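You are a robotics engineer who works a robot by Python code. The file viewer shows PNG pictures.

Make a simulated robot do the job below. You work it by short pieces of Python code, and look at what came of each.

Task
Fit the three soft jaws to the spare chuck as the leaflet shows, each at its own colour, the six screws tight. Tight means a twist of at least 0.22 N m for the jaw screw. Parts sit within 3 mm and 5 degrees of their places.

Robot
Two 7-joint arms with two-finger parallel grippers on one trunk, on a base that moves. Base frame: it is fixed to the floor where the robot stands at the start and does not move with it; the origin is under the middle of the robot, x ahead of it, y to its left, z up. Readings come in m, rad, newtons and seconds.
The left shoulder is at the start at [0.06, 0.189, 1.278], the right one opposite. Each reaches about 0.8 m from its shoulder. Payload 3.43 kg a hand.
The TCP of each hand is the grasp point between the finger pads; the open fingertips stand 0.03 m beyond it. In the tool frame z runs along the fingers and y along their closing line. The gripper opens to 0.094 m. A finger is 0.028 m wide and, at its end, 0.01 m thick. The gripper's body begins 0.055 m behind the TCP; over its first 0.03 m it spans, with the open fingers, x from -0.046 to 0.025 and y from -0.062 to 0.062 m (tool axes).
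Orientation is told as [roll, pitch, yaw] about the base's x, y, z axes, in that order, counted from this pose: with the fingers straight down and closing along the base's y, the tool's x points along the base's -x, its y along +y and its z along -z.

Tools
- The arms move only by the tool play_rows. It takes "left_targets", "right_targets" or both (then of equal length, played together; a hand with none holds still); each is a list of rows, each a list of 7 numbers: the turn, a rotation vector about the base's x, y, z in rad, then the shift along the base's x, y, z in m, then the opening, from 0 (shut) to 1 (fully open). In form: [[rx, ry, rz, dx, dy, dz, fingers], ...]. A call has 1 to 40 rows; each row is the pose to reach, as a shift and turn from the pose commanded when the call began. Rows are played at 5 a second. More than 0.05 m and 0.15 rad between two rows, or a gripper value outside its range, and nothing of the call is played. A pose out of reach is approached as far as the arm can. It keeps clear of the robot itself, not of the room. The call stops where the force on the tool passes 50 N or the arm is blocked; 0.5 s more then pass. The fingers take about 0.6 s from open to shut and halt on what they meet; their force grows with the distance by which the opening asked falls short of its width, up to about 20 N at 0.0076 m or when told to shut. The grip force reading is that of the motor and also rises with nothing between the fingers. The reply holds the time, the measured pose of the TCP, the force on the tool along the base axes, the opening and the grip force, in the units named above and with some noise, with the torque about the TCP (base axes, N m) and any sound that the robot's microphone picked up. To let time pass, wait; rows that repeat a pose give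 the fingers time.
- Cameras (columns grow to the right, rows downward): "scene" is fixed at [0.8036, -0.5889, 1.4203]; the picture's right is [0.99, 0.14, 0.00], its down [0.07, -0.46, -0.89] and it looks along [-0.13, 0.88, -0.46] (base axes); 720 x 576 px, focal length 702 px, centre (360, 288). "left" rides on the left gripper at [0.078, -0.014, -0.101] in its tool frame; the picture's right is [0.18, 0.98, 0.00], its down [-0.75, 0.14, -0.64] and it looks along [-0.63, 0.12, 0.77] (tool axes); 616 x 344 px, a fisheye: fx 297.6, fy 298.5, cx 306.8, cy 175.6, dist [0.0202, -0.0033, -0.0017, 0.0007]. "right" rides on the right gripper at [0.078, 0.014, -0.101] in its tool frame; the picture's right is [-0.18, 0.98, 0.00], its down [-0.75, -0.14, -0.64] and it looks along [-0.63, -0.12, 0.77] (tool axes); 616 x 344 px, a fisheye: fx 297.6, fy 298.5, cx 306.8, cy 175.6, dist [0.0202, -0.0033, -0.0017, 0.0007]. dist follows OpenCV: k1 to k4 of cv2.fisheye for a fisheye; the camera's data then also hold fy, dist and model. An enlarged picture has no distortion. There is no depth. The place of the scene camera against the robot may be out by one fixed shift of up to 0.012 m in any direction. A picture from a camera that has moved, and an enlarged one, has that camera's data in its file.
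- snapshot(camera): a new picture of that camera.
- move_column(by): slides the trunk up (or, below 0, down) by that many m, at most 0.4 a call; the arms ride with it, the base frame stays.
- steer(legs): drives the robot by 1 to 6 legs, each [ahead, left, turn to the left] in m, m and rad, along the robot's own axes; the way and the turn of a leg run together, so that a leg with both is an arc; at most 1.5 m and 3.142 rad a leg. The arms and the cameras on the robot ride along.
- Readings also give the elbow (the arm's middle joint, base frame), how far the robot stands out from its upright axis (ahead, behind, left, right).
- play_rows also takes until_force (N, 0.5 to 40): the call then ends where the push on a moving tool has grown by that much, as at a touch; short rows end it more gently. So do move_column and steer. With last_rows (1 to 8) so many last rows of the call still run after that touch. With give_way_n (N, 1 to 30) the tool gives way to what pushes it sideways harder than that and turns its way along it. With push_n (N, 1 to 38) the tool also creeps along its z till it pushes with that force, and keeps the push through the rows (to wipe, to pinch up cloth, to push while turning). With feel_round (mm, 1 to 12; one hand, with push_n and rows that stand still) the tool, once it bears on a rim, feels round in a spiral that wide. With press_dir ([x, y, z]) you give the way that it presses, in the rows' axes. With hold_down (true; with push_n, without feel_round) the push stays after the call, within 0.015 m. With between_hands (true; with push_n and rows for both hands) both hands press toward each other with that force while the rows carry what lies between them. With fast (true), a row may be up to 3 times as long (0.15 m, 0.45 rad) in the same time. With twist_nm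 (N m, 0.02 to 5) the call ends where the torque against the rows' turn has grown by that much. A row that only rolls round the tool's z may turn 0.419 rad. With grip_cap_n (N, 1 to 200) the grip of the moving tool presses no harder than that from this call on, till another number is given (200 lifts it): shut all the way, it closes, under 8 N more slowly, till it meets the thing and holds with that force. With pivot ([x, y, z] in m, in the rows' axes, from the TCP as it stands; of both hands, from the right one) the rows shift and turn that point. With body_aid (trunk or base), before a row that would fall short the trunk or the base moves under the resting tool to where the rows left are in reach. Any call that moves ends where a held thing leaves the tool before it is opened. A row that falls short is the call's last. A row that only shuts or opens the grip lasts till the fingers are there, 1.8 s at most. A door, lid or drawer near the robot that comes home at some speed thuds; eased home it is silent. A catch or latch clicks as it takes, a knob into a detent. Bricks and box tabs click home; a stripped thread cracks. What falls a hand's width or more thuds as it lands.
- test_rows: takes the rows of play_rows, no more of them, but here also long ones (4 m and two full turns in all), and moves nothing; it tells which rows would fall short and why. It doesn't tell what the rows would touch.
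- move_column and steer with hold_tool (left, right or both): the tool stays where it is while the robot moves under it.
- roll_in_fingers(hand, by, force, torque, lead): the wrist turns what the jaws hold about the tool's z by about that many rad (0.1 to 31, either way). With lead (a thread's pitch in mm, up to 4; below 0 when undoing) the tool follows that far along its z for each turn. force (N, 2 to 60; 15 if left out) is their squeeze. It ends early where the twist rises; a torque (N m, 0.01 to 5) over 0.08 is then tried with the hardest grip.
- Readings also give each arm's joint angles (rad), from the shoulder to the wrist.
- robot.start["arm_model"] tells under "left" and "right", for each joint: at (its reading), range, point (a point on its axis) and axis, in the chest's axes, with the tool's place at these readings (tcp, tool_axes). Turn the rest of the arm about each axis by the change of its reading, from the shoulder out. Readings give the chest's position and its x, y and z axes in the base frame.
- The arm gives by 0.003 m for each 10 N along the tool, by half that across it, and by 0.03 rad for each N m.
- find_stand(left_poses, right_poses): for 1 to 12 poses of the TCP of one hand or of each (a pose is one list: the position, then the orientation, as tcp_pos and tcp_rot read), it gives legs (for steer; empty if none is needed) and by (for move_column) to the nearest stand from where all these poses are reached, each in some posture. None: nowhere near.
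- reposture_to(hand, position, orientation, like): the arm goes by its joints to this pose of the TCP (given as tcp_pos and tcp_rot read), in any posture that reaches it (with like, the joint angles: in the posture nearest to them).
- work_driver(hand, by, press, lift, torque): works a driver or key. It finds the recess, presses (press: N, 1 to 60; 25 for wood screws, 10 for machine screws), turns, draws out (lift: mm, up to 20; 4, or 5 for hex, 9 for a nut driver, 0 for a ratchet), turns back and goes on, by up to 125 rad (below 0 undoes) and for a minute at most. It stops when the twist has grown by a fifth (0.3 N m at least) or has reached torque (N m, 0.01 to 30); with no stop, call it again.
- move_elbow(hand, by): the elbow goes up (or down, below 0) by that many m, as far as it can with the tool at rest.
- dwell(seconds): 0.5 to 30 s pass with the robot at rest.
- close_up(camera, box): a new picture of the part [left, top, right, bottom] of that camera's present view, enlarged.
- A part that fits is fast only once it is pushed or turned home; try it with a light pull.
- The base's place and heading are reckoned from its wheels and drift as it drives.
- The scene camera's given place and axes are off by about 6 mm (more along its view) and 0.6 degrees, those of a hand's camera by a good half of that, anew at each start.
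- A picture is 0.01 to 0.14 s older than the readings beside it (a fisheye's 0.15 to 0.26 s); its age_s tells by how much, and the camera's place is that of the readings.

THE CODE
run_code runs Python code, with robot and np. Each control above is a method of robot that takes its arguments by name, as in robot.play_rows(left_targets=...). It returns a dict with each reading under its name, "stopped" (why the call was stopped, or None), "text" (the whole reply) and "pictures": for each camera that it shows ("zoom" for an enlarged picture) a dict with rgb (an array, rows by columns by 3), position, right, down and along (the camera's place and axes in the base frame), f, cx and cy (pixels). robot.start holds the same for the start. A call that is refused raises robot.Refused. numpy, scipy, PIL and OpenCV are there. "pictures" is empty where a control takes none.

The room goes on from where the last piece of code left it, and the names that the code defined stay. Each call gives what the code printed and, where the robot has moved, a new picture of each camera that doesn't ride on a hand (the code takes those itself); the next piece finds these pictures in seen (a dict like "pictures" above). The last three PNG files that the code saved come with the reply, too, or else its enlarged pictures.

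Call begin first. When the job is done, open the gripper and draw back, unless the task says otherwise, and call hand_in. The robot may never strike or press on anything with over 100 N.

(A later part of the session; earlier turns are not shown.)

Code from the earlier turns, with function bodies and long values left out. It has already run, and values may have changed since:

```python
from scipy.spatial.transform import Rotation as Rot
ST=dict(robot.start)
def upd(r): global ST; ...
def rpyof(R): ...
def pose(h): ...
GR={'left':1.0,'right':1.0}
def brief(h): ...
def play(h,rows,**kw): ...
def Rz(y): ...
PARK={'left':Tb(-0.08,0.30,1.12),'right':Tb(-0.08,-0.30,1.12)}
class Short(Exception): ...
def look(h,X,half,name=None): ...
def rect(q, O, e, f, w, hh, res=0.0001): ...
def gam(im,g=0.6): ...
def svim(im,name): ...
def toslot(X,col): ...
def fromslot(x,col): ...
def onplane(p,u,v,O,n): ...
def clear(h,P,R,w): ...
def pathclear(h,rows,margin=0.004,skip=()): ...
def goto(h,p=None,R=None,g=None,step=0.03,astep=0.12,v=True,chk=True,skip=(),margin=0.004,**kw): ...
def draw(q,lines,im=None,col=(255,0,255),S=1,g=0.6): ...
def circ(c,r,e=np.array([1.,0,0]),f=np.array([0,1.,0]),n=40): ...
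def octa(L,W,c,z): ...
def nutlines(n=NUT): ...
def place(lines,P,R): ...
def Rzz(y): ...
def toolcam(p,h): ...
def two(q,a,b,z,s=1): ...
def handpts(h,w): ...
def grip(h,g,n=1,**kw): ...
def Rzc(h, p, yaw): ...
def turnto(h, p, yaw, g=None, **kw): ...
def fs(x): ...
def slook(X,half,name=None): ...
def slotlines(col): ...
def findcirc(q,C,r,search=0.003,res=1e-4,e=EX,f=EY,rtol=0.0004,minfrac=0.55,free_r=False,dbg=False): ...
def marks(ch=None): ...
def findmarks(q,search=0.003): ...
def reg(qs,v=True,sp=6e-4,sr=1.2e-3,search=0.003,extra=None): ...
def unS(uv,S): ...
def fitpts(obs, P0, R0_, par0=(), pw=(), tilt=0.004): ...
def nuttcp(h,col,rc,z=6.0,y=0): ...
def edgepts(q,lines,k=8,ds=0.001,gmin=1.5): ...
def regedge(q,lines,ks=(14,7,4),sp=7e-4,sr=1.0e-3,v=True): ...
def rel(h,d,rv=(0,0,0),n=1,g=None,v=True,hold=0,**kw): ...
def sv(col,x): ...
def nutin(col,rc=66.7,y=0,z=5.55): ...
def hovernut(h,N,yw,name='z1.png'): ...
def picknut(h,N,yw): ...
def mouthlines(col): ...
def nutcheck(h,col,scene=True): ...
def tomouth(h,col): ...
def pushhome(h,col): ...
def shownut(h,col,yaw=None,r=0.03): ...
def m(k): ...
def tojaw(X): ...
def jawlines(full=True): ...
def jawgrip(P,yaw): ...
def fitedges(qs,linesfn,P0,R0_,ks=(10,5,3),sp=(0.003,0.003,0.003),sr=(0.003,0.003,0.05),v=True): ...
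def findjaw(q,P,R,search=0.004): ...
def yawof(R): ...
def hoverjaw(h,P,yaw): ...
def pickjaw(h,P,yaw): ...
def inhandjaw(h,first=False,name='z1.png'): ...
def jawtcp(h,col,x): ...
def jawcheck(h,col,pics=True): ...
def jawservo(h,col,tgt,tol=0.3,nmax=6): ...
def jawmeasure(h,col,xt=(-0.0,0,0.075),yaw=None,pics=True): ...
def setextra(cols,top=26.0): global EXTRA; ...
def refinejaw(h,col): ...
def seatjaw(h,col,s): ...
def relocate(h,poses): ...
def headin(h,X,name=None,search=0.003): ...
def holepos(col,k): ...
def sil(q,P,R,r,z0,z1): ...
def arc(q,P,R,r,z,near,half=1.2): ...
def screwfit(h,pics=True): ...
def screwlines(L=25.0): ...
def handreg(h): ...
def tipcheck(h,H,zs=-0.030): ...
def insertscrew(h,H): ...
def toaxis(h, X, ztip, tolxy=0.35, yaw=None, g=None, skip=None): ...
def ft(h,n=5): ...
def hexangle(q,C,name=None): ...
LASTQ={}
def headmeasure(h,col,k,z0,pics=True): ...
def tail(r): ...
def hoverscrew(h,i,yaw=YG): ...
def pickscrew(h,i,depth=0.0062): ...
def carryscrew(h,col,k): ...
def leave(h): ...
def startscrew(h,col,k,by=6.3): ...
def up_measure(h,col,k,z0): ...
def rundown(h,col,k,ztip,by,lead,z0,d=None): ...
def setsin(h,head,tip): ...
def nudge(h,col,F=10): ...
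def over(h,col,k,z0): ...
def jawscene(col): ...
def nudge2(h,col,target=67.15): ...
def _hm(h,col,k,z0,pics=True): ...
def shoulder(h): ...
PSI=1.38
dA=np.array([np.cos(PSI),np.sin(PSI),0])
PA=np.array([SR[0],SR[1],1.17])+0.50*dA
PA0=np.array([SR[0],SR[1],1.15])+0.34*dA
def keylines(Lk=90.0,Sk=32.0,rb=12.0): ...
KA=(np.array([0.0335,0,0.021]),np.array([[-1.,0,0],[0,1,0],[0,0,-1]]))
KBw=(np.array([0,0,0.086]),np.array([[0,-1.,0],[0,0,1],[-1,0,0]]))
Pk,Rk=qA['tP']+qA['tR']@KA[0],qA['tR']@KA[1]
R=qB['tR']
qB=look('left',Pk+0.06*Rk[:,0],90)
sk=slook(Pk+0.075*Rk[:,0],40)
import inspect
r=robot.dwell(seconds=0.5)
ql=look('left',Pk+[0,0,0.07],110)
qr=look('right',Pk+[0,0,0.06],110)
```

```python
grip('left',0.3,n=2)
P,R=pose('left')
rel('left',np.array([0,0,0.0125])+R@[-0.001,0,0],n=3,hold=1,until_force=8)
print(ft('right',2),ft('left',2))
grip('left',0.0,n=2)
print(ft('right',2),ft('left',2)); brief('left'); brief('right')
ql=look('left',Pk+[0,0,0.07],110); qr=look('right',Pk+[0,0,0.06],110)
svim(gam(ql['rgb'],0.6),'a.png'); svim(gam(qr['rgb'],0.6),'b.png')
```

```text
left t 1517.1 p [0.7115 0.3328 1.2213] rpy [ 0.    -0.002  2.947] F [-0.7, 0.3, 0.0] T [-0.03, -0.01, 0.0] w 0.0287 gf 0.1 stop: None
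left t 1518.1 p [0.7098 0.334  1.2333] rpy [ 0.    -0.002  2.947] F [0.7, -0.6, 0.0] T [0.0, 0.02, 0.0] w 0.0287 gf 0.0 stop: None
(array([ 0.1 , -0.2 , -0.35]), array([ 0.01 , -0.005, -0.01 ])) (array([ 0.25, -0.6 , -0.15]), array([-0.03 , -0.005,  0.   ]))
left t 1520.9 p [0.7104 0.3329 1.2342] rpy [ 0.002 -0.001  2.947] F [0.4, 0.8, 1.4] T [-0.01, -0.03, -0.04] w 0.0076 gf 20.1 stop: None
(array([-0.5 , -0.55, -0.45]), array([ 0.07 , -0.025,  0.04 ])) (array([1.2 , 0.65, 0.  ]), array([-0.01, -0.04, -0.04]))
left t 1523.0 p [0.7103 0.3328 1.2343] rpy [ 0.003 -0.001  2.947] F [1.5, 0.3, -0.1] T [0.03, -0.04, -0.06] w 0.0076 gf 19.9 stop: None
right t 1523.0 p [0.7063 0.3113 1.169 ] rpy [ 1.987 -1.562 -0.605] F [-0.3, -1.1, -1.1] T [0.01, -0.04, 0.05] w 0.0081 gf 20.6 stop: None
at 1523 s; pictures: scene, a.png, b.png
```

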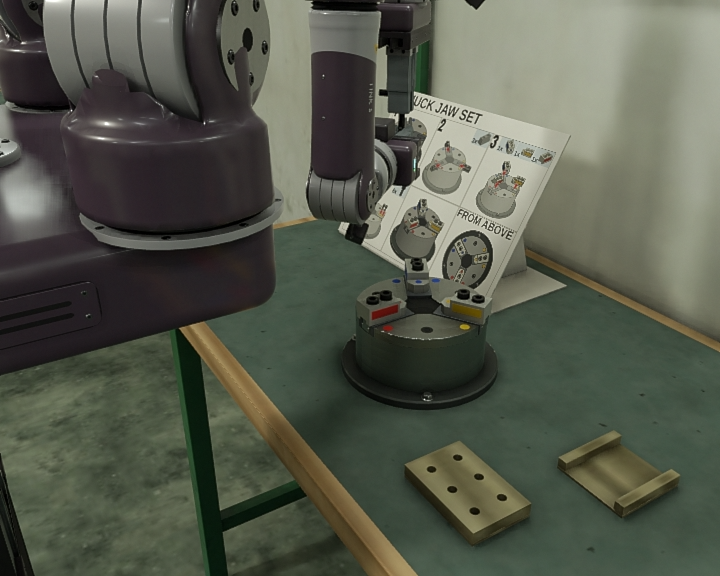

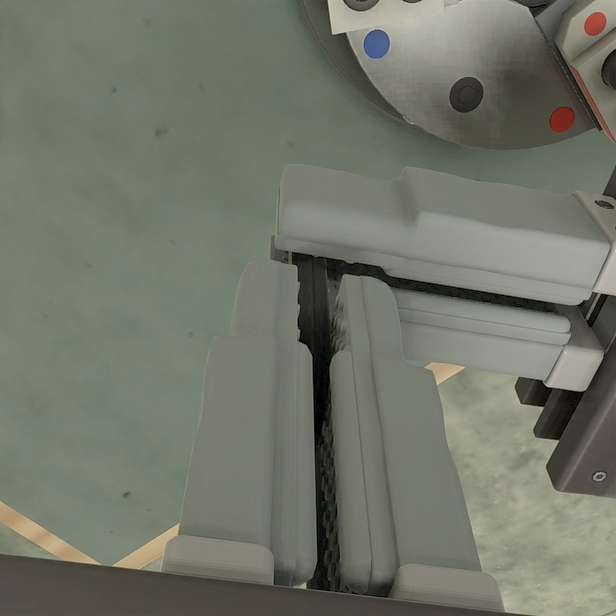

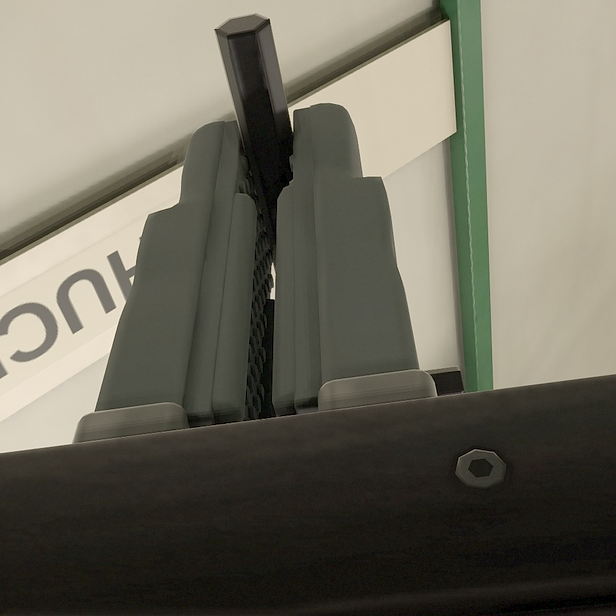

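```python
HO=dict(L=pose('left'),R=pose('right'),jl=ST['left_joint angles'],jr=ST['right_joint angles'],chest=ST['chest position'])
print(PA,PA0,dA,PSI,PARK)
grip('right',0.3,n=2)
print(ft('right',2),ft('left',2)); brief('left')
qr=look('right',Pk+[0,0,0.06],110); svim(gam(qr['rgb'],0.6),'b.png')
```

```text
[0.7073 0.312  1.17  ] [0.677  0.1549 1.15  ] [0.1896 0.9819 0.    ] 1.38 {'left': array([0.5054, 0.419 , 1.12  ]), 'right': array([ 0.8846, -0.0461,  1.12  ])}
right t 1523.8 p [0.7059 0.3116 1.1694] rpy [ 1.832 -1.564 -0.455] F [-0.1, 0.5, 0.4] T [-0.01, 0.0, 0.01] w 0.0281 gf 0.1 stop: None
(array([-0.3 , -0.05, -0.25]), array([-0.015,  0.01 , -0.015])) (array([ 0.2 , -0.15, -0.05]), array([-0.005,  0.005,  0.015]))
left t 1525.8 p [0.7101 0.3327 1.2341] rpy [ 0.001 -0.002  2.947] F [0.4, -0.2, 0.4] T [-0.02, 0.01, 0.04] w 0.0076 gf 19.6 stop: None
at 1526 s; pictures: scene, b.png
```

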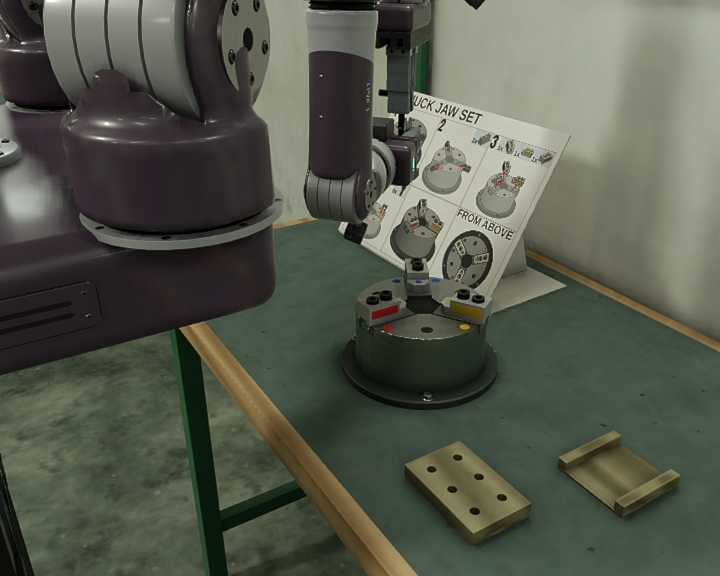

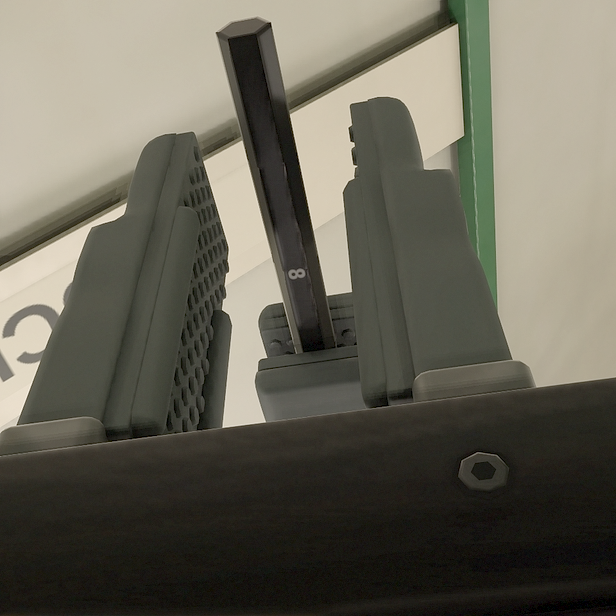

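```python
rel('right',-dA*0.07,n=7,hold=1,until_force=8)
upd(robot.dwell(seconds=0.5))
PL,RL=pose('left')
KB=(np.array([0.001,0,0.0972]),KBw[1].copy())
def keyw(h='left',K=None):
    K=KB if K is None else K
    P,R=pose(h); return P+R@K[0],R@K[1]
Pk,Rk=keyw()
ql=look('left',Pk+[0,0,0.02],50); qr=look('right',Pk+[0,0,0.045],100); qs=slook(Pk+[0,0,0.05],60)
for q,n in [(ql,'a.png'),(qr,'b.png'),(qs,'c.png')]:
    svim(draw(q,place(keylines(),Pk,Rk)),n)
```

```text
right t 1529.1 p [0.6932 0.2427 1.1695] rpy [ 1.797 -1.563 -0.421] F [-0.4, 0.4, -0.1] T [-0.02, 0.01, -0.02] w 0.0281 gf 0.0 stop: None
at 1530 s; pictures: scene, a.png, b.png, c.png
```

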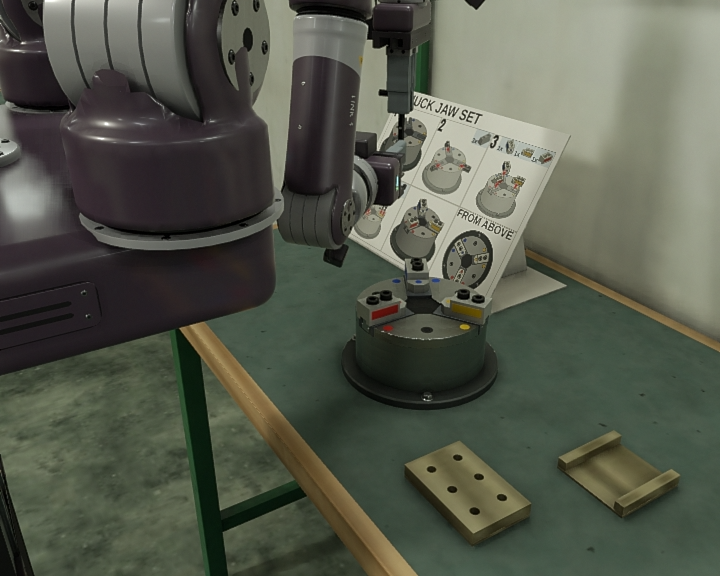

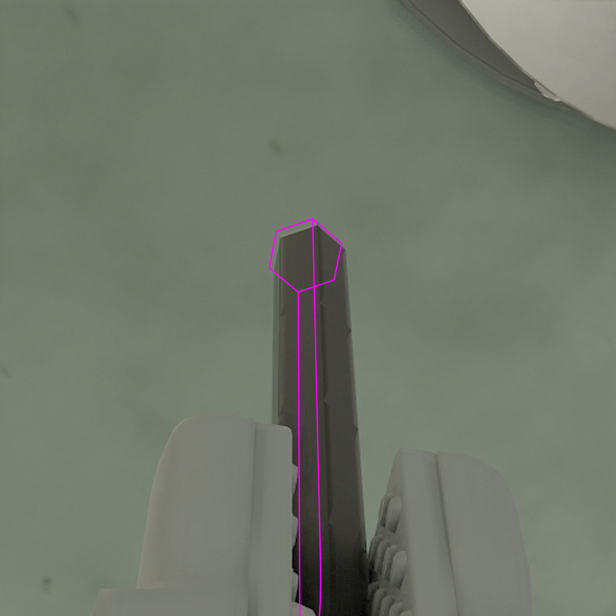

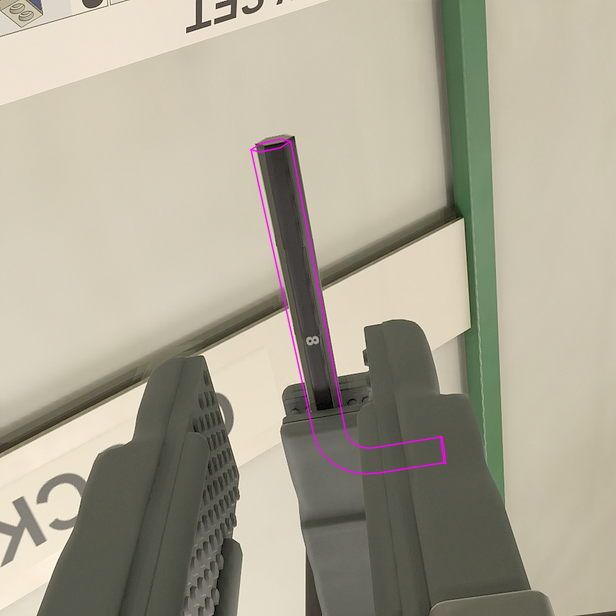

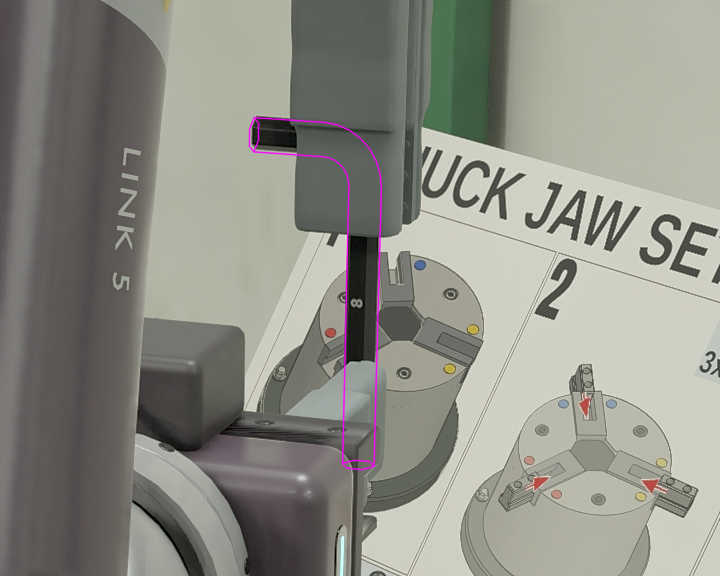

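```python
HO['Rback']=pose('right')
goto('right',PA0,Rz(PSI))
print(ST['right_joint angles'])
turnto('right',np.array([0.86,-0.03,1.15]),0.9)
print(ST['right_joint angles'],ST['chest position'])
brief('left')
print(robot.start['arm_model']['left'])
```

```text
right t 1533.5 p [0.6777 0.1552 1.1511] rpy [0.004 0.    1.385] F [-0.5, 0.1, 0.1] T [-0.01, -0.03, 0.01] w 0.0281 gf 0.1 stop: None
[-0.698, 0.579, 0.141, 2.08, 0.014, 0.339, -0.019]
right t 1535.8 p [ 0.8589 -0.0342  1.1475] rpy [0.004 0.001 0.897] F [0.0, -0.4, 0.1] T [0.0, 0.01, -0.07] w 0.0281 gf 0.0 stop: None
[0.143, 0.456, 0.244, 2.248, 0.019, 0.195, -0.377] [0.4499, -0.0713, 1.3711]
left t 1535.8 p [0.7106 0.3316 1.2333] rpy [ 0.002 -0.002  2.947] F [0.7, 0.4, 0.7] T [0.0, 0.01, 0.01] w 0.0076 gf 19.6 stop: None
{'at': [-0.0075, 0.43057, 0.36041, 1.87536, -0.00017, 0.4749, 0.00768], 'range': [[-2.25147, 2.25147], [-0.31416, 2.70526], [-0.45379, 1.65806], [0.03491, 2.56563], [-2.86234, 2.86234], [-2.00713, 0.95993], [-3.00197, 3.00197]], 'point': [[0.0583, 0.1887, -0.0995], [0.0582, 0.1886, 0.0005], [0.1242, 0.1881, 0.1449], [0.2614, 0.1871, 0.2321], [0.3319, 0.1866, 0.1711], [0.4163, 0.1859, 0.0077], [0.4164, 0.186, -0.0623]], 'axis': [[-0.0014, -0.0001, 1.0], [0.0076, 1.0, 0.0002], [0.0076, 1.0, 0.0002], [0.0076, 1.0, 0.0002], [-0.4589, 0.0033, 0.8885], [0.0076, 1.0, 0.0002], [-0.0019, -0.0002, 1.0]], 'slides': [False, False, False, False, False, False, False], 'tcp': [0.4167, 0.186, -0.1973], 'tool_axes': [[-1.0, 0.0, -0.0019], [0.0, 1.0, 0.0002], [0.0019, 0.0002, -1.0]]}
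at 1536 s; pictures: scene
```

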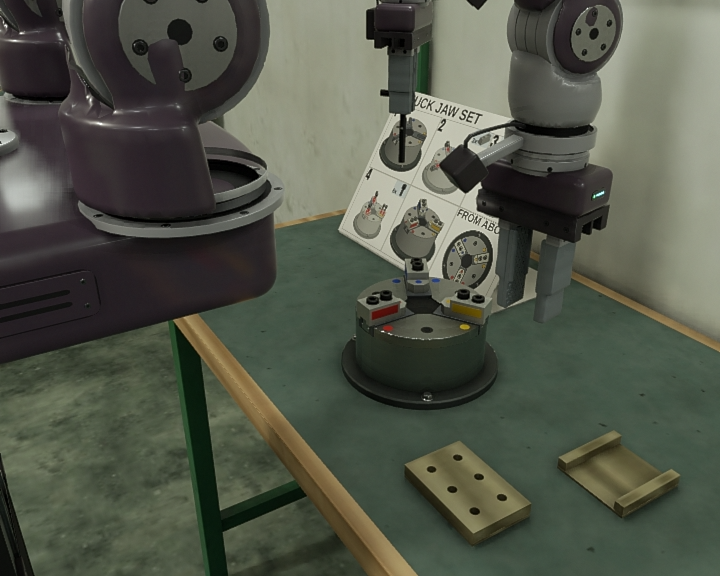

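```python
H=holepos('r',1); print(H)
goto('left',np.array([H[0],H[1],1.2]),Rz(2.6))
goto('left',H+[0,0,0.0082+0.020+0.0972],Rz(2.6),step=0.015)
upd(robot.dwell(seconds=0.5)); print(ST['left_joint angles'],ST['chest position'])
Pk,Rk=keyw()
qa,n=handreg('left'); print(n,qa['tP']-pose('left')[0])
ql=look('left',Pk,40); qs=slook(Pk+[0,0,0.035],45)
qa,ql=reg([qa,ql])
Pk,Rk=qa['tP']+qa['tR']@KB[0],qa['tR']@KB[1]
for q,n in [(qa,'a.png'),(ql,'b.png'),(qs,'c.png')]:
    svim(draw(q,place(keylines(),Pk,Rk)),n)
```

```text
[0.7076 0.1954 0.9985]
left t 1537.8 p [0.7087 0.1959 1.2   ] rpy [-0.001  0.002  2.602] F [0.7, -0.5, -0.2] T [-0.01, 0.0, -0.01] w 0.0076 gf 20.1 stop: None
left t 1539.4 p [0.7069 0.197  1.1233] rpy [-0.001  0.002  2.603] F [-0.1, 0.3, 0.2] T [-0.01, 0.02, -0.01] w 0.0076 gf 19.8 stop: None
[-0.431, 0.38, 0.648, 1.758, 0.002, 0.354, 2.351] [0.4483, -0.071, 1.3715]
5 [-0.0019 -0.0008  0.0006]
reg [5, 0] [-0.02 -0.    0.04 -0.04  0.02 -0.29] res 0.29
at 1540 s; pictures: scene, a.png, b.png, c.png
```

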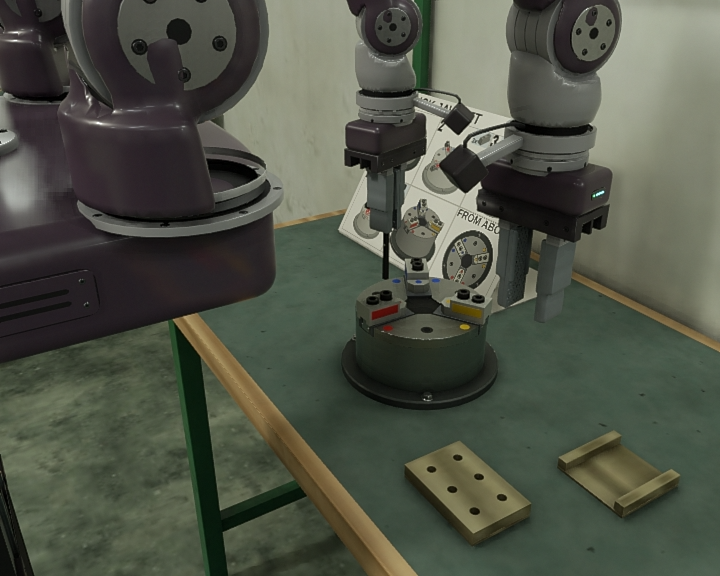

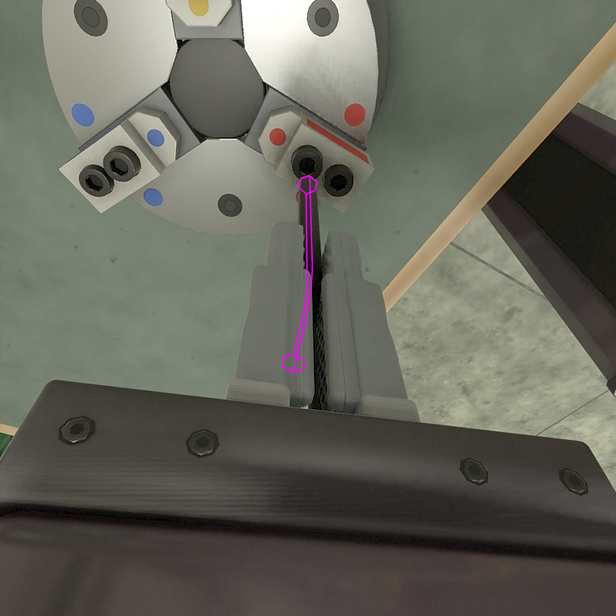

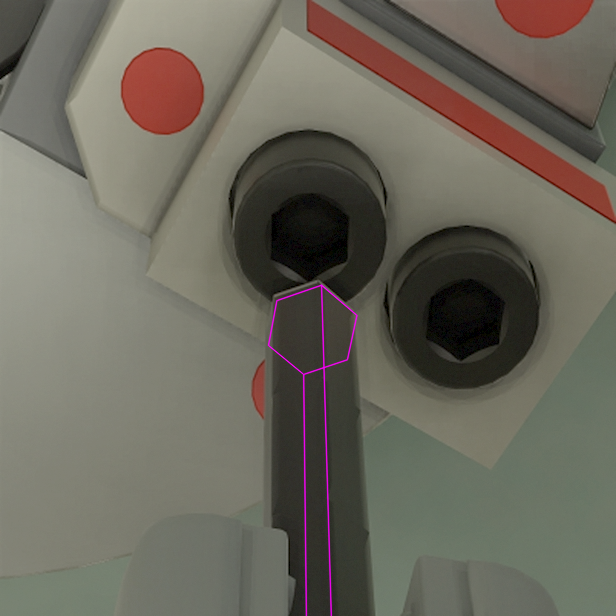

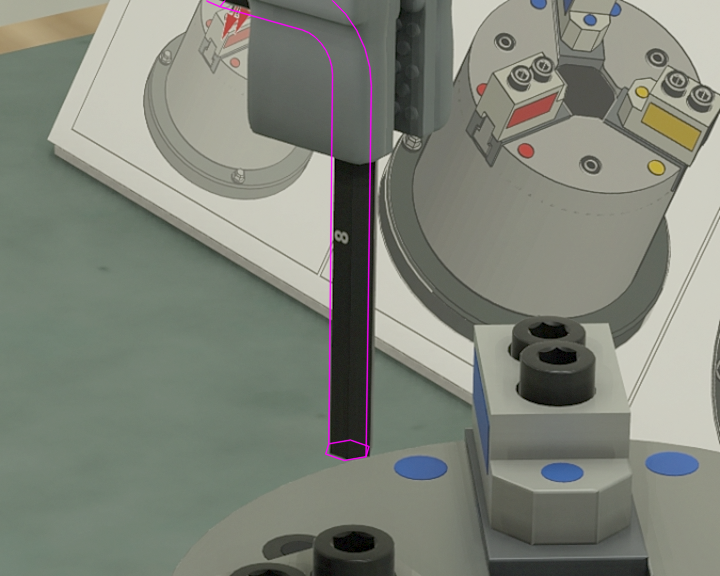

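```python
HX=np.array([(4.62,0),(2.31,4),(-2.31,4),(-4.62,0),(-2.31,-4),(2.31,-4)])/1000
def keysil(q,Pk,Rk,x0=0.0015,x1=0.04,tip=True):
    c=(q['position']-Pk)@Rk; v=c[1:]/np.linalg.norm(c[1:]); lat=HX@np.array([-v[1],v[0]])
    i0,i1=lat.argmin(),lat.argmax(); L=[np.array([[x0,*HX[i]],[x1,*HX[i]]]) for i in (i0,i1)]
    if tip:
        for i in range(6):
            m=(HX[i]+HX[(i+1)%6])/2
            if m@v/0.004>0.3: L.append(np.array([[0.0002,*HX[i]],[0.0002,*HX[(i+1)%6]]]))
    return L
def keyfit(h='left',pics=True,tip=True,x0=0.0015,upd_=True):
    global KB
    P,R=pose(h); Pk,Rk=keyw(h)
    qa=look(h,P+R@[0,0,0.06],172); ql=look(h,Pk,40); qs=slook(Pk+[0,0,0.02],28)
    qa,ql=reg([qa,ql],v=False)
    Pk,Rk=qa['tP']+qa['tR']@KB[0],qa['tR']@KB[1]; Q=[ql,qs]
    L=[keysil(ql,Pk,Rk,x0,0.03,tip),keysil(qs,Pk,Rk,x0,0.045,tip)]
    Pk,Rk=fitedges(Q,lambda i:L[i],Pk,Rk,ks=(8,4,3),sp=(0.001,0.001,0.001),sr=(0.01,0.01,0.002))
    K=(qa['tR'].T@(Pk-qa['tP']),qa['tR'].T@Rk)
    print('tip in tool',np.round(K[0]*1000,2),'axis in tool',np.round(-K[1][:,0],4),'world lean',np.round(Rk[:2,0],4))
    if upd_: KB=K
    if pics:
        svim(draw(ql,place(L[0],Pk,Rk),S=1.2,g=0.5),'b.png'); svim(draw(qs,place(L[1],Pk,Rk)),'c.png')
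    return Pk,Rk,ql
Pk,Rk,ql=keyfit()
C=holepos('r',1)+[0,0,0.00817]
print(np.degrees(hexangle(ql,C,'a.png')[0]), Pk-C, np.degrees(np.arctan2(Rk[1,1],Rk[0,1]))%60)
print({k:(np.round((v[1]-holepos(*k))*1000,2),np.round(np.degrees(v[2]),1)) for k,v in LASTQ.items()})
```

```text
fitedges 157 [ 0.39  0.2  -0.11  5.24 -0.51  1.14] med px 0.19 inl 0.78
tip in tool [ 1.23 -0.37 97.31] axis in tool [-0.0023 -0.0048  1.    ] world lean [-0.0013 -0.0049]
37.273560658085366 [-0.0011  0.0006  0.0198] 29.092951908170818
{('y', -1): (array([-0.09, -0.05,  5.03]), np.float64(44.1)), ('y', 1): (array([0.18, 0.06, 8.31]), np.float64(36.7)), ('r', -1): (array([-0.18, -0.23,  4.98]), np.float64(35.9)), ('r', 1): (array([ 0.11, -0.2 ,  8.17]), np.float64(39.0)), ('b', -1): (array([0.12, 0.14, 5.04]), np.float64(50.6)), ('b', 1): (array([0.17, 0.08, 8.21]), np.float64(37.9))}
at 1540 s; pictures: b.png, c.png, a.png
```

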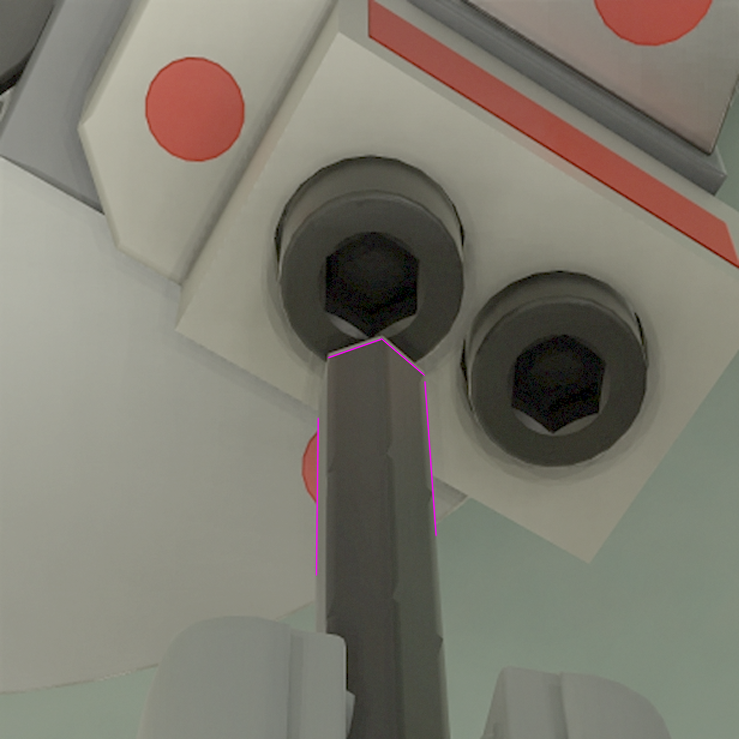

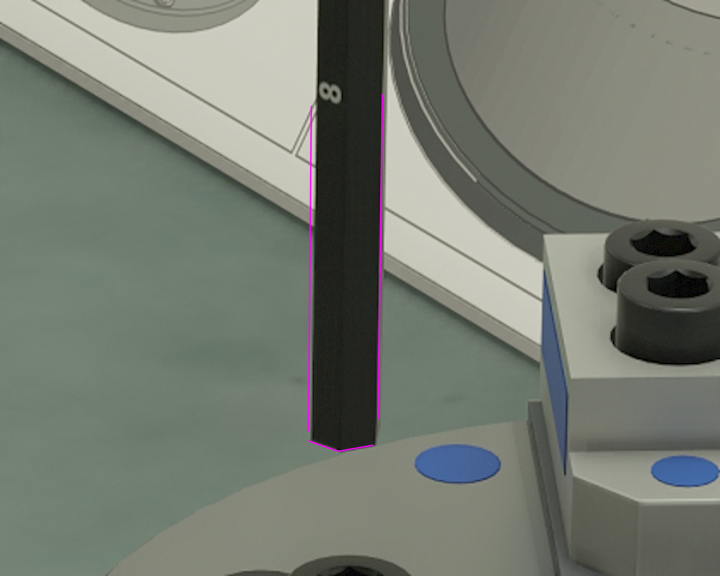

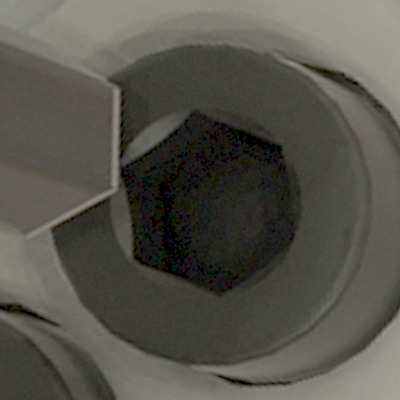

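```python
h='left'
KB=(np.array([0.00115,-0.0003,0.0973]),KBw[1].copy())
def tipnow():
    qa,n=handreg(h); return qa['tP']+qa['tR']@KB[0],qa['tR'],n
def keyto(X,yaw,tolxy=0.3,tolz=0.6,its=6):
    R=Rz(yaw)
    for it in range(its+1):
        tip,Rc,n=tipnow(); d=np.array(X)-tip; rv=Rot.from_matrix(R@Rc.T).as_rotvec()
        if it==its or (np.hypot(*d[:2])<tolxy/1000 and abs(d[2])<tolz/1000 and np.abs(rv).max()<0.012): break
        if np.abs(rv).max()<0.008: rv*=0
        big=np.linalg.norm(d)>0.004
        dd=d*(1 if big else 0.8)-(Rot.from_rotvec(rv).as_matrix()-np.eye(3))@(Rc@KB[0])
        if big: dd[2]+=0.001
        rel(h,dd,rv,n=max(2,int(np.linalg.norm(d)/0.004),int(np.linalg.norm(rv)/0.1)+1),v=False,until_force=5)
        if ST['stopped']: print('stopped',ST['stopped'])
        upd(robot.dwell(seconds=0.5))
    print('tip error',np.round(-d*1000,2),'rot',np.round(-rv,3),'marks',n,'iters',it,'j7',ST['left_joint angles'][6])
C=holepos('r',1)+np.array([0.1,-0.2,8.17])/1000
keyto(C+[0,0,0.002],np.radians(158))
Pk,Rk,ql=keyfit(upd_=False,tip=False,x0=0.004); print(Pk-C)
```

```text
tip error [-0.3   0.53  0.43] rot [ 0.004 -0.002 -0.005] marks 5 iters 6 j7 2.517
fitedges 132 [ 0.34 -0.09 -0.    0.44  4.54 -1.15] med px 0.24 inl 0.9
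tip in tool [ 1.5  -0.35 97.3 ] axis in tool [-0.0044  0.0013  1.    ] world lean [ 0.0027 -0.0044]
[0.     0.0004 0.0025]
at 1548 s; pictures: scene, b.png, c.png
```

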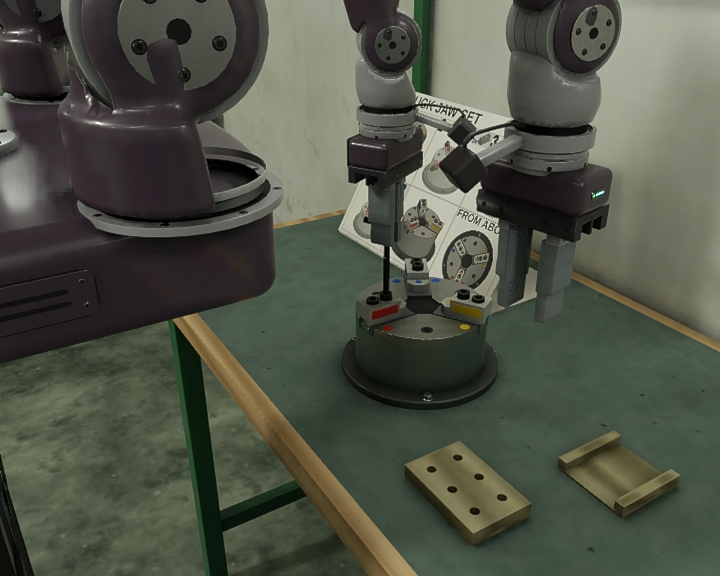

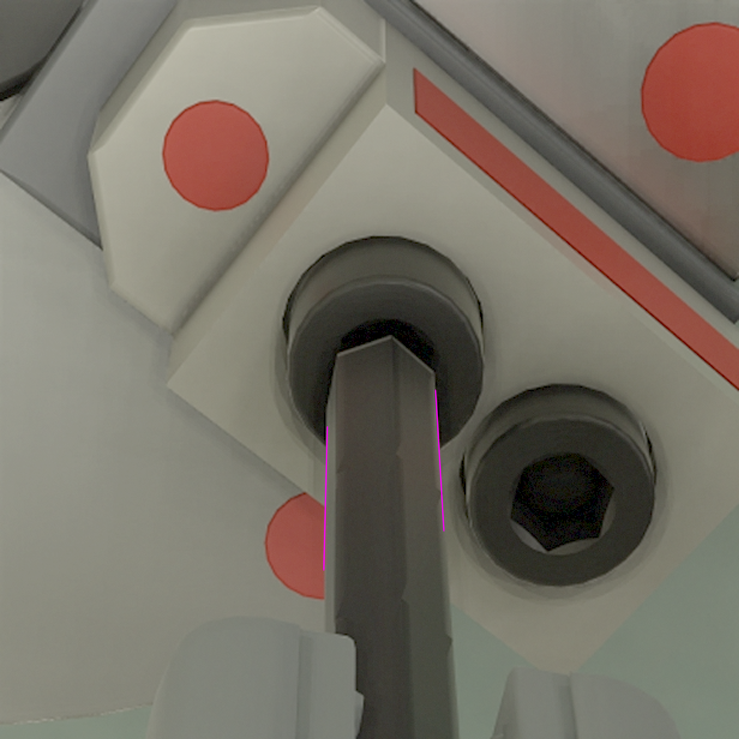

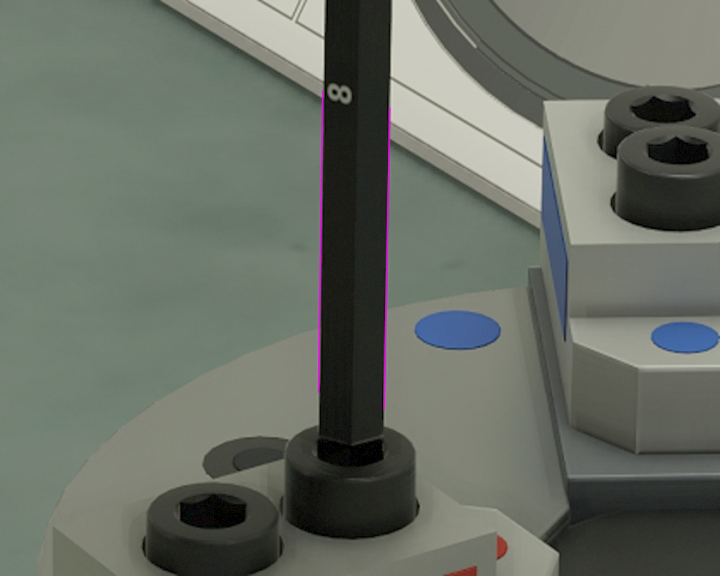

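```python
def sink(C,d=0.009,F=4):
    rel(h,[0,0,-d],n=int(d/0.0007),v=False,until_force=F,hold=1); s=ST['stopped']
    Fm,Tm=ft(h,1); tip,Rc,n=tipnow(); print('sink:',s,'tip-C',np.round((tip-C)*1000,2),'F',Fm,'T',Tm); return (tip-C)*1000
e=sink(C)
qs=slook(C+[0,0,0.02],28); svim(gam(qs['rgb'],0.6),'c.png'); ql=look(h,C,40); svim(gam(ql['rgb'],0.5),'b.png')
```

```text
sink: None tip-C [-0.08  0.14 -6.02] F [-0.1 -0.8  0.4] T [-0.02  0.    0.  ]
at 1551 s; pictures: scene, c.png, b.png
```

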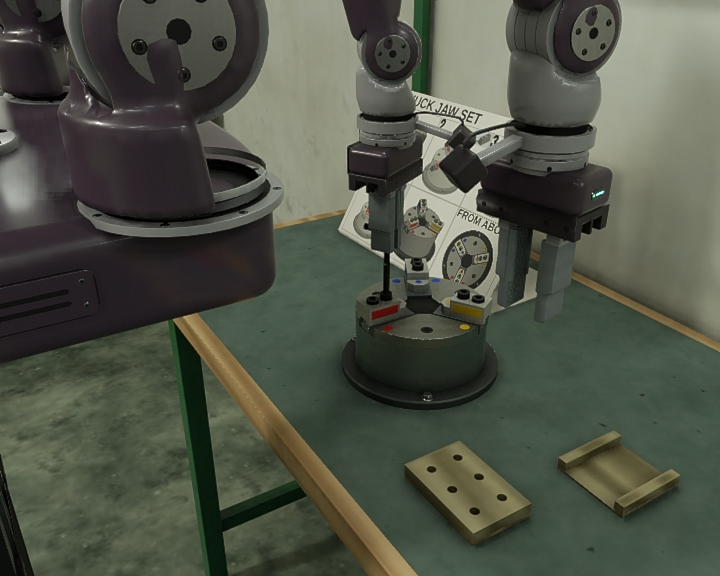

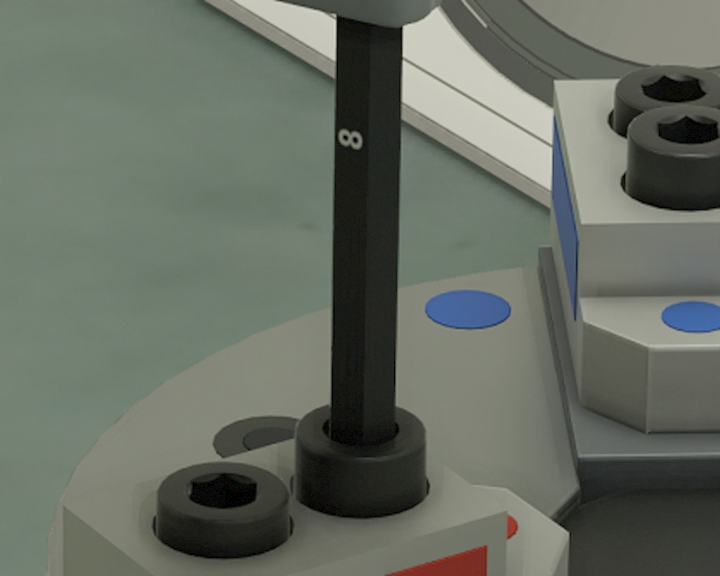

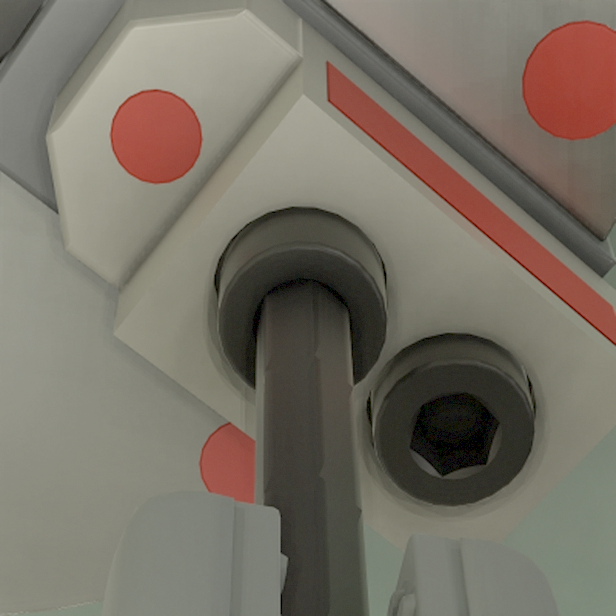

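```python
def turn(a,twist=0.15,step=0.13,lead=0.0015,v=True):
    # clockwise by a (rad), about the key's tip
    P,R=pose(h); n=max(1,int(np.ceil(abs(a)/step))); y0=rpyof(R)[2]; j0=ST['left_joint angles'][6]
    rows=[[0,0,-a*i/n,0,0,-lead*a*i/n/(2*np.pi),0.0] for i in range(1,n+1)]
    kw=dict(twist_nm=twist) if twist else {}
    r=play(h,rows,pivot=[float(x) for x in R@KB[0]],**kw)
    d=j0-ST['left_joint angles'][6]
    if v: print('turned %.1f deg'%np.degrees(d),'stop',ST['stopped'],'F',ST['left_wrist_force'],'T',ST['left_wrist_torque'],'w',ST['left_gripper_width'],'j7',ST['left_joint angles'][6])
    return d
TOT={}
TOT[('r',1)]=0
for i in range(5):
    TOT[('r',1)]+=turn(np.pi/3)
    if ST['stopped']: print(ST['text']); break
    tip,Rc,n=tipnow(); print('   tip-C',np.round((tip-C)*1000,2),n)
    if np.hypot(*ST['left_wrist_force'][:2])>4: break
qs=slook(C+[0,0,0.02],28); svim(gam(qs['rgb'],0.6),'c.png'); ql=look(h,C,40); svim(gam(ql['rgb'],0.5),'b.png')
```

```text
turned 59.5 deg stop None F [-0.6, -0.3, 2.2] T [-0.01, 0.03, 0.03] w 0.0076 j7 1.48
   tip-C [ 0.97  1.59 -6.72] 3
turned 62.6 deg stop None F [1.7, 0.2, 1.9] T [0.0, -0.13, 0.01] w 0.0076 j7 0.387
   tip-C [ 0.41  0.33 -6.99] 6
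turned 58.6 deg stop None F [-0.4, -0.3, 2.4] T [-0.03, 0.03, -0.01] w 0.0076 j7 -0.635
   tip-C [ 0.28 -0.69 -6.7 ] 3
turned 59.5 deg stop None F [-0.9, 0.1, 2.8] T [-0.01, 0.08, 0.01] w 0.0076 j7 -1.674
   tip-C [-0.19 -0.3  -6.72] 6
turned 58.7 deg stop None F [-0.6, 0.2, 0.2] T [0.0, 0.04, 0.0] w 0.0076 j7 -2.698
   tip-C [-0.54 -0.37 -7.24] 5
at 1562 s; pictures: scene, c.png, b.png
```

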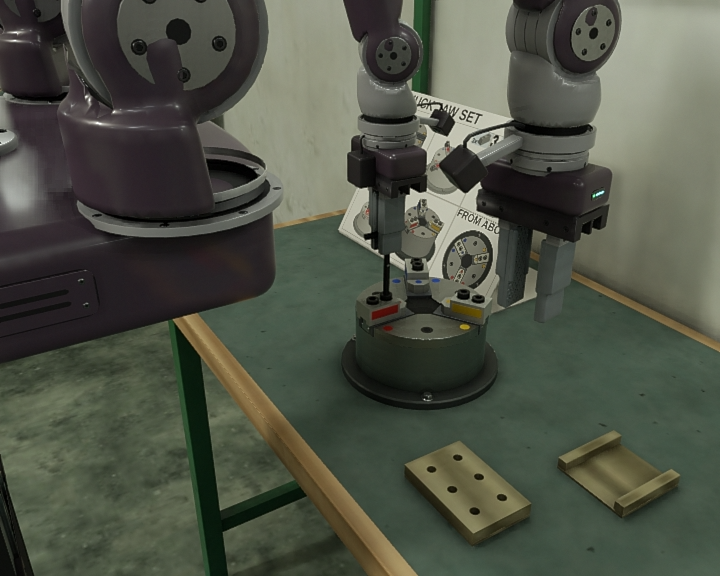

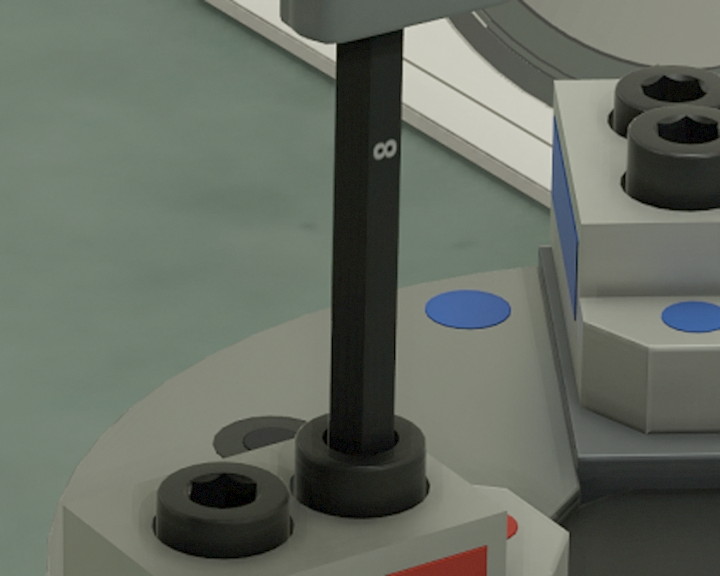

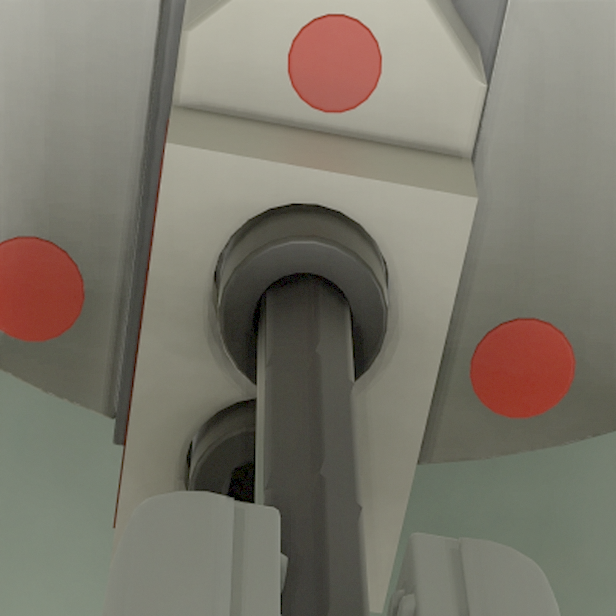

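```python
HH={('y',1):8.31,('r',1):8.17,('b',1):8.21,('y',-1):5.0,('r',-1):5.0,('b',-1):5.0}
XY={k:(v[1]-holepos(*k))[:2]*0.6 for k,v in LASTQ.items()}
def headC(col,k):
    z=max(4.95,HH[(col,k)]-TOT.get((col,k),0)/(2*np.pi)*1.5)
    return holepos(col,k)+np.r_[XY[(col,k)],z/1000]
def lift(d=0.026):
    rel(h,[0,0,0.008],n=6,v=False,until_force=10); s=ST['stopped']
    if s: print('LIFT',s,ST['left_wrist_force']); raise Short('lift')
    rel(h,[0,0,d-0.008],n=2,v=False)
def unwind(jt=2.45):
    while True:
        d=jt-ST['left_joint angles'][6]
        if abs(d)<0.15: break
        d=float(np.clip(d,-2.8,2.8)); n=int(np.ceil(abs(d)/0.35))
        play(h,[[0,0,d*i/n,0,0,0,0.0] for i in range(1,n+1)])
def readhex(col,k,name=None):
    C=headC(col,k); P,R=pose(h); qa=look(h,P+R@[0,0,0.06],172); q=look(h,C,30); qa,q=reg([qa,q],v=False)
    a,s=hexangle(q,C,name); print('hex',col,k,round(float(np.degrees(a)),1),'strength',round(float(s),2)); return a
def pickyaw(a,jmax=2.85):
    # hand yaw = a mod 60 deg with joint 7 as high as allowed
    y=rpyof(pose(h)[1])[2]; j=ST['left_joint angles'][6]
    d=(a-y)%(np.pi/3); d+=np.floor((jmax-j-d)/(np.pi/3))*(np.pi/3)
    return y+d
def enter(col,k,a,jmax=2.85):
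    C=headC(col,k); y=pickyaw(a,jmax)
    keyto(C+[0,0,0.0022],y,tolxy=0.45,tolz=0.8,its=4)
    return sink(C,0.0078)
lift(); unwind(); upd(robot.dwell(seconds=0.5))
print(np.round((tipnow()[0]-headC('r',1))*1000,1), np.degrees(TOT[('r',1)]))
a=readhex('r',1,'a.png')
keyfit(upd_=False)
```

```text
[ 0.1 -1.3 20. ] 298.91208171975046
hex r 1 41.9 strength 0.07
fitedges 158 [ 0.55 -0.44 -0.01 -2.21  3.11  1.16] med px 0.18 inl 0.98
tip in tool [ 1.84 -0.13 97.31] axis in tool [-0.0019  0.0033  1.    ] world lean [ 0.0036 -0.0015]
at 1569 s; pictures: scene, a.png, b.png, c.png
```

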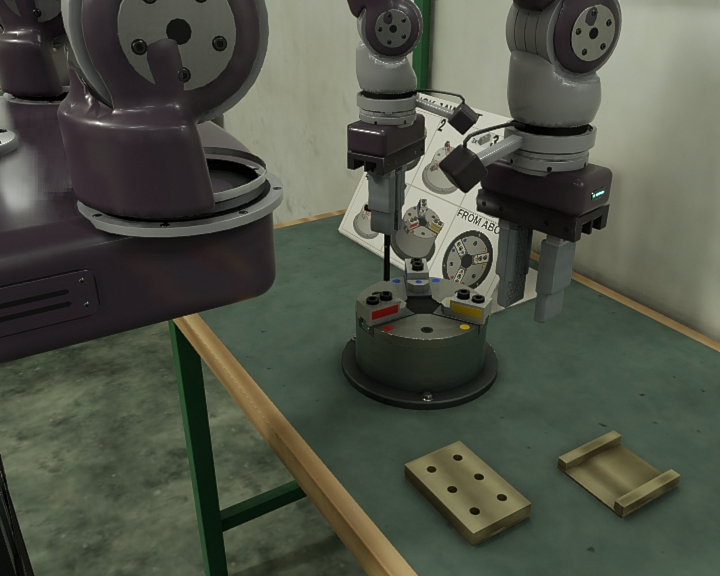

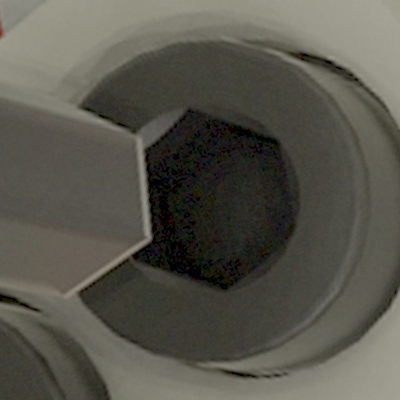

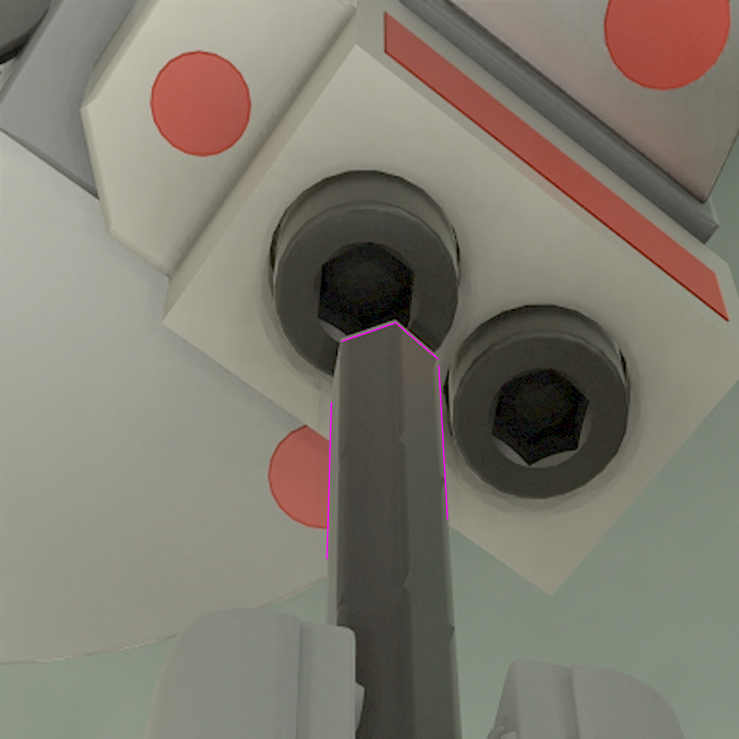

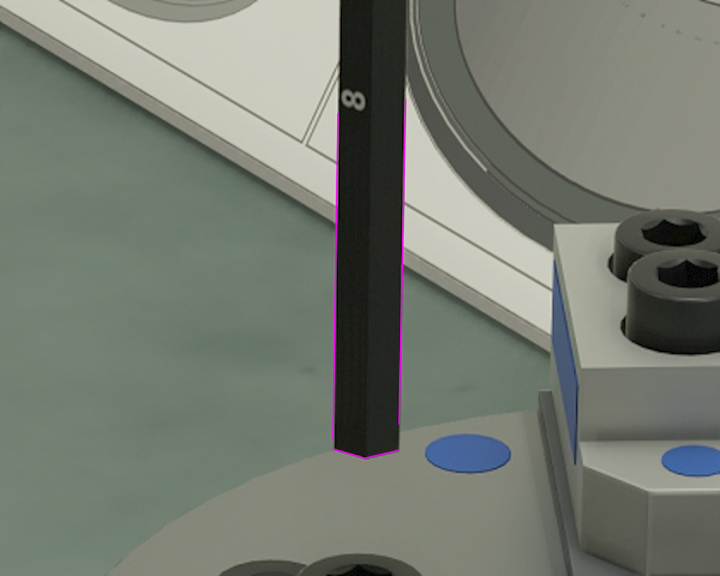

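```python
KB=(np.array([0.0017,-0.0002,0.0973]),KBw[1].copy())
def stroke(col,k,twist=0.12,jmin=-2.85):
    while True:
        a=min(1.3,ST['left_joint angles'][6]-jmin)
        if a<0.15: return 'end'
        TOT[(col,k)]=TOT.get((col,k),0)+turn(a,twist)
        if ST['stopped']: return ST['stopped']
        F=np.array(ST['left_wrist_force'])
        if np.hypot(*F[:2])>4.5 or abs(F[2])>8: return 'force'
        if F[2]>2.5: rel(h,[0,0,0.0004],v=False)
e=enter('r',1,a)
if e[2]<-4:
    s=stroke('r',1); print(s,np.degrees(TOT[('r',1)]))
    if s=='end':
        lift(0.032); unwind(); upd(robot.dwell(seconds=0.5)); a=readhex('r',1,'a.png'); keyfit(upd_=False)
```

```text
tip error [ 0.12 -0.22 -0.02] rot [ 0.002  0.003 -0.004] marks 5 iters 2 j7 2.588
sink: None tip-C [-0.24  0.05 -6.09] F [0.3 0.3 0.3] T [-0.02 -0.07  0.03]
turned 75.7 deg stop None F [0.2, -0.3, 0.2] T [0.02, -0.04, 0.05] w 0.0076 j7 1.267
turned 74.7 deg stop None F [1.5, 0.2, 0.3] T [0.01, -0.11, -0.01] w 0.0076 j7 -0.037
turned 73.7 deg stop None F [0.2, 0.1, -0.6] T [-0.02, 0.07, 0.01] w 0.0077 j7 -1.323
turned 73.4 deg stop None F [0.5, 0.9, -0.2] T [0.0, 0.0, 0.02] w 0.0077 j7 -2.604
turned 12.8 deg stop None F [-0.8, 1.2, -0.5] T [0.15, 0.09, 0.02] w 0.0077 j7 -2.827
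end 609.1687277830913
hex r 1 33.9 strength 0.11
fitedges 158 [ 0.1  -0.01 -0.32  0.41  2.37  2.01] med px 0.24 inl 0.97
tip in tool [ 1.8  -0.24 97.62] axis in tool [-0.0023  0.0007  1.    ] world lean [0.0058 0.0039]
at 1592 s; pictures: scene, a.png, b.png, c.png
```

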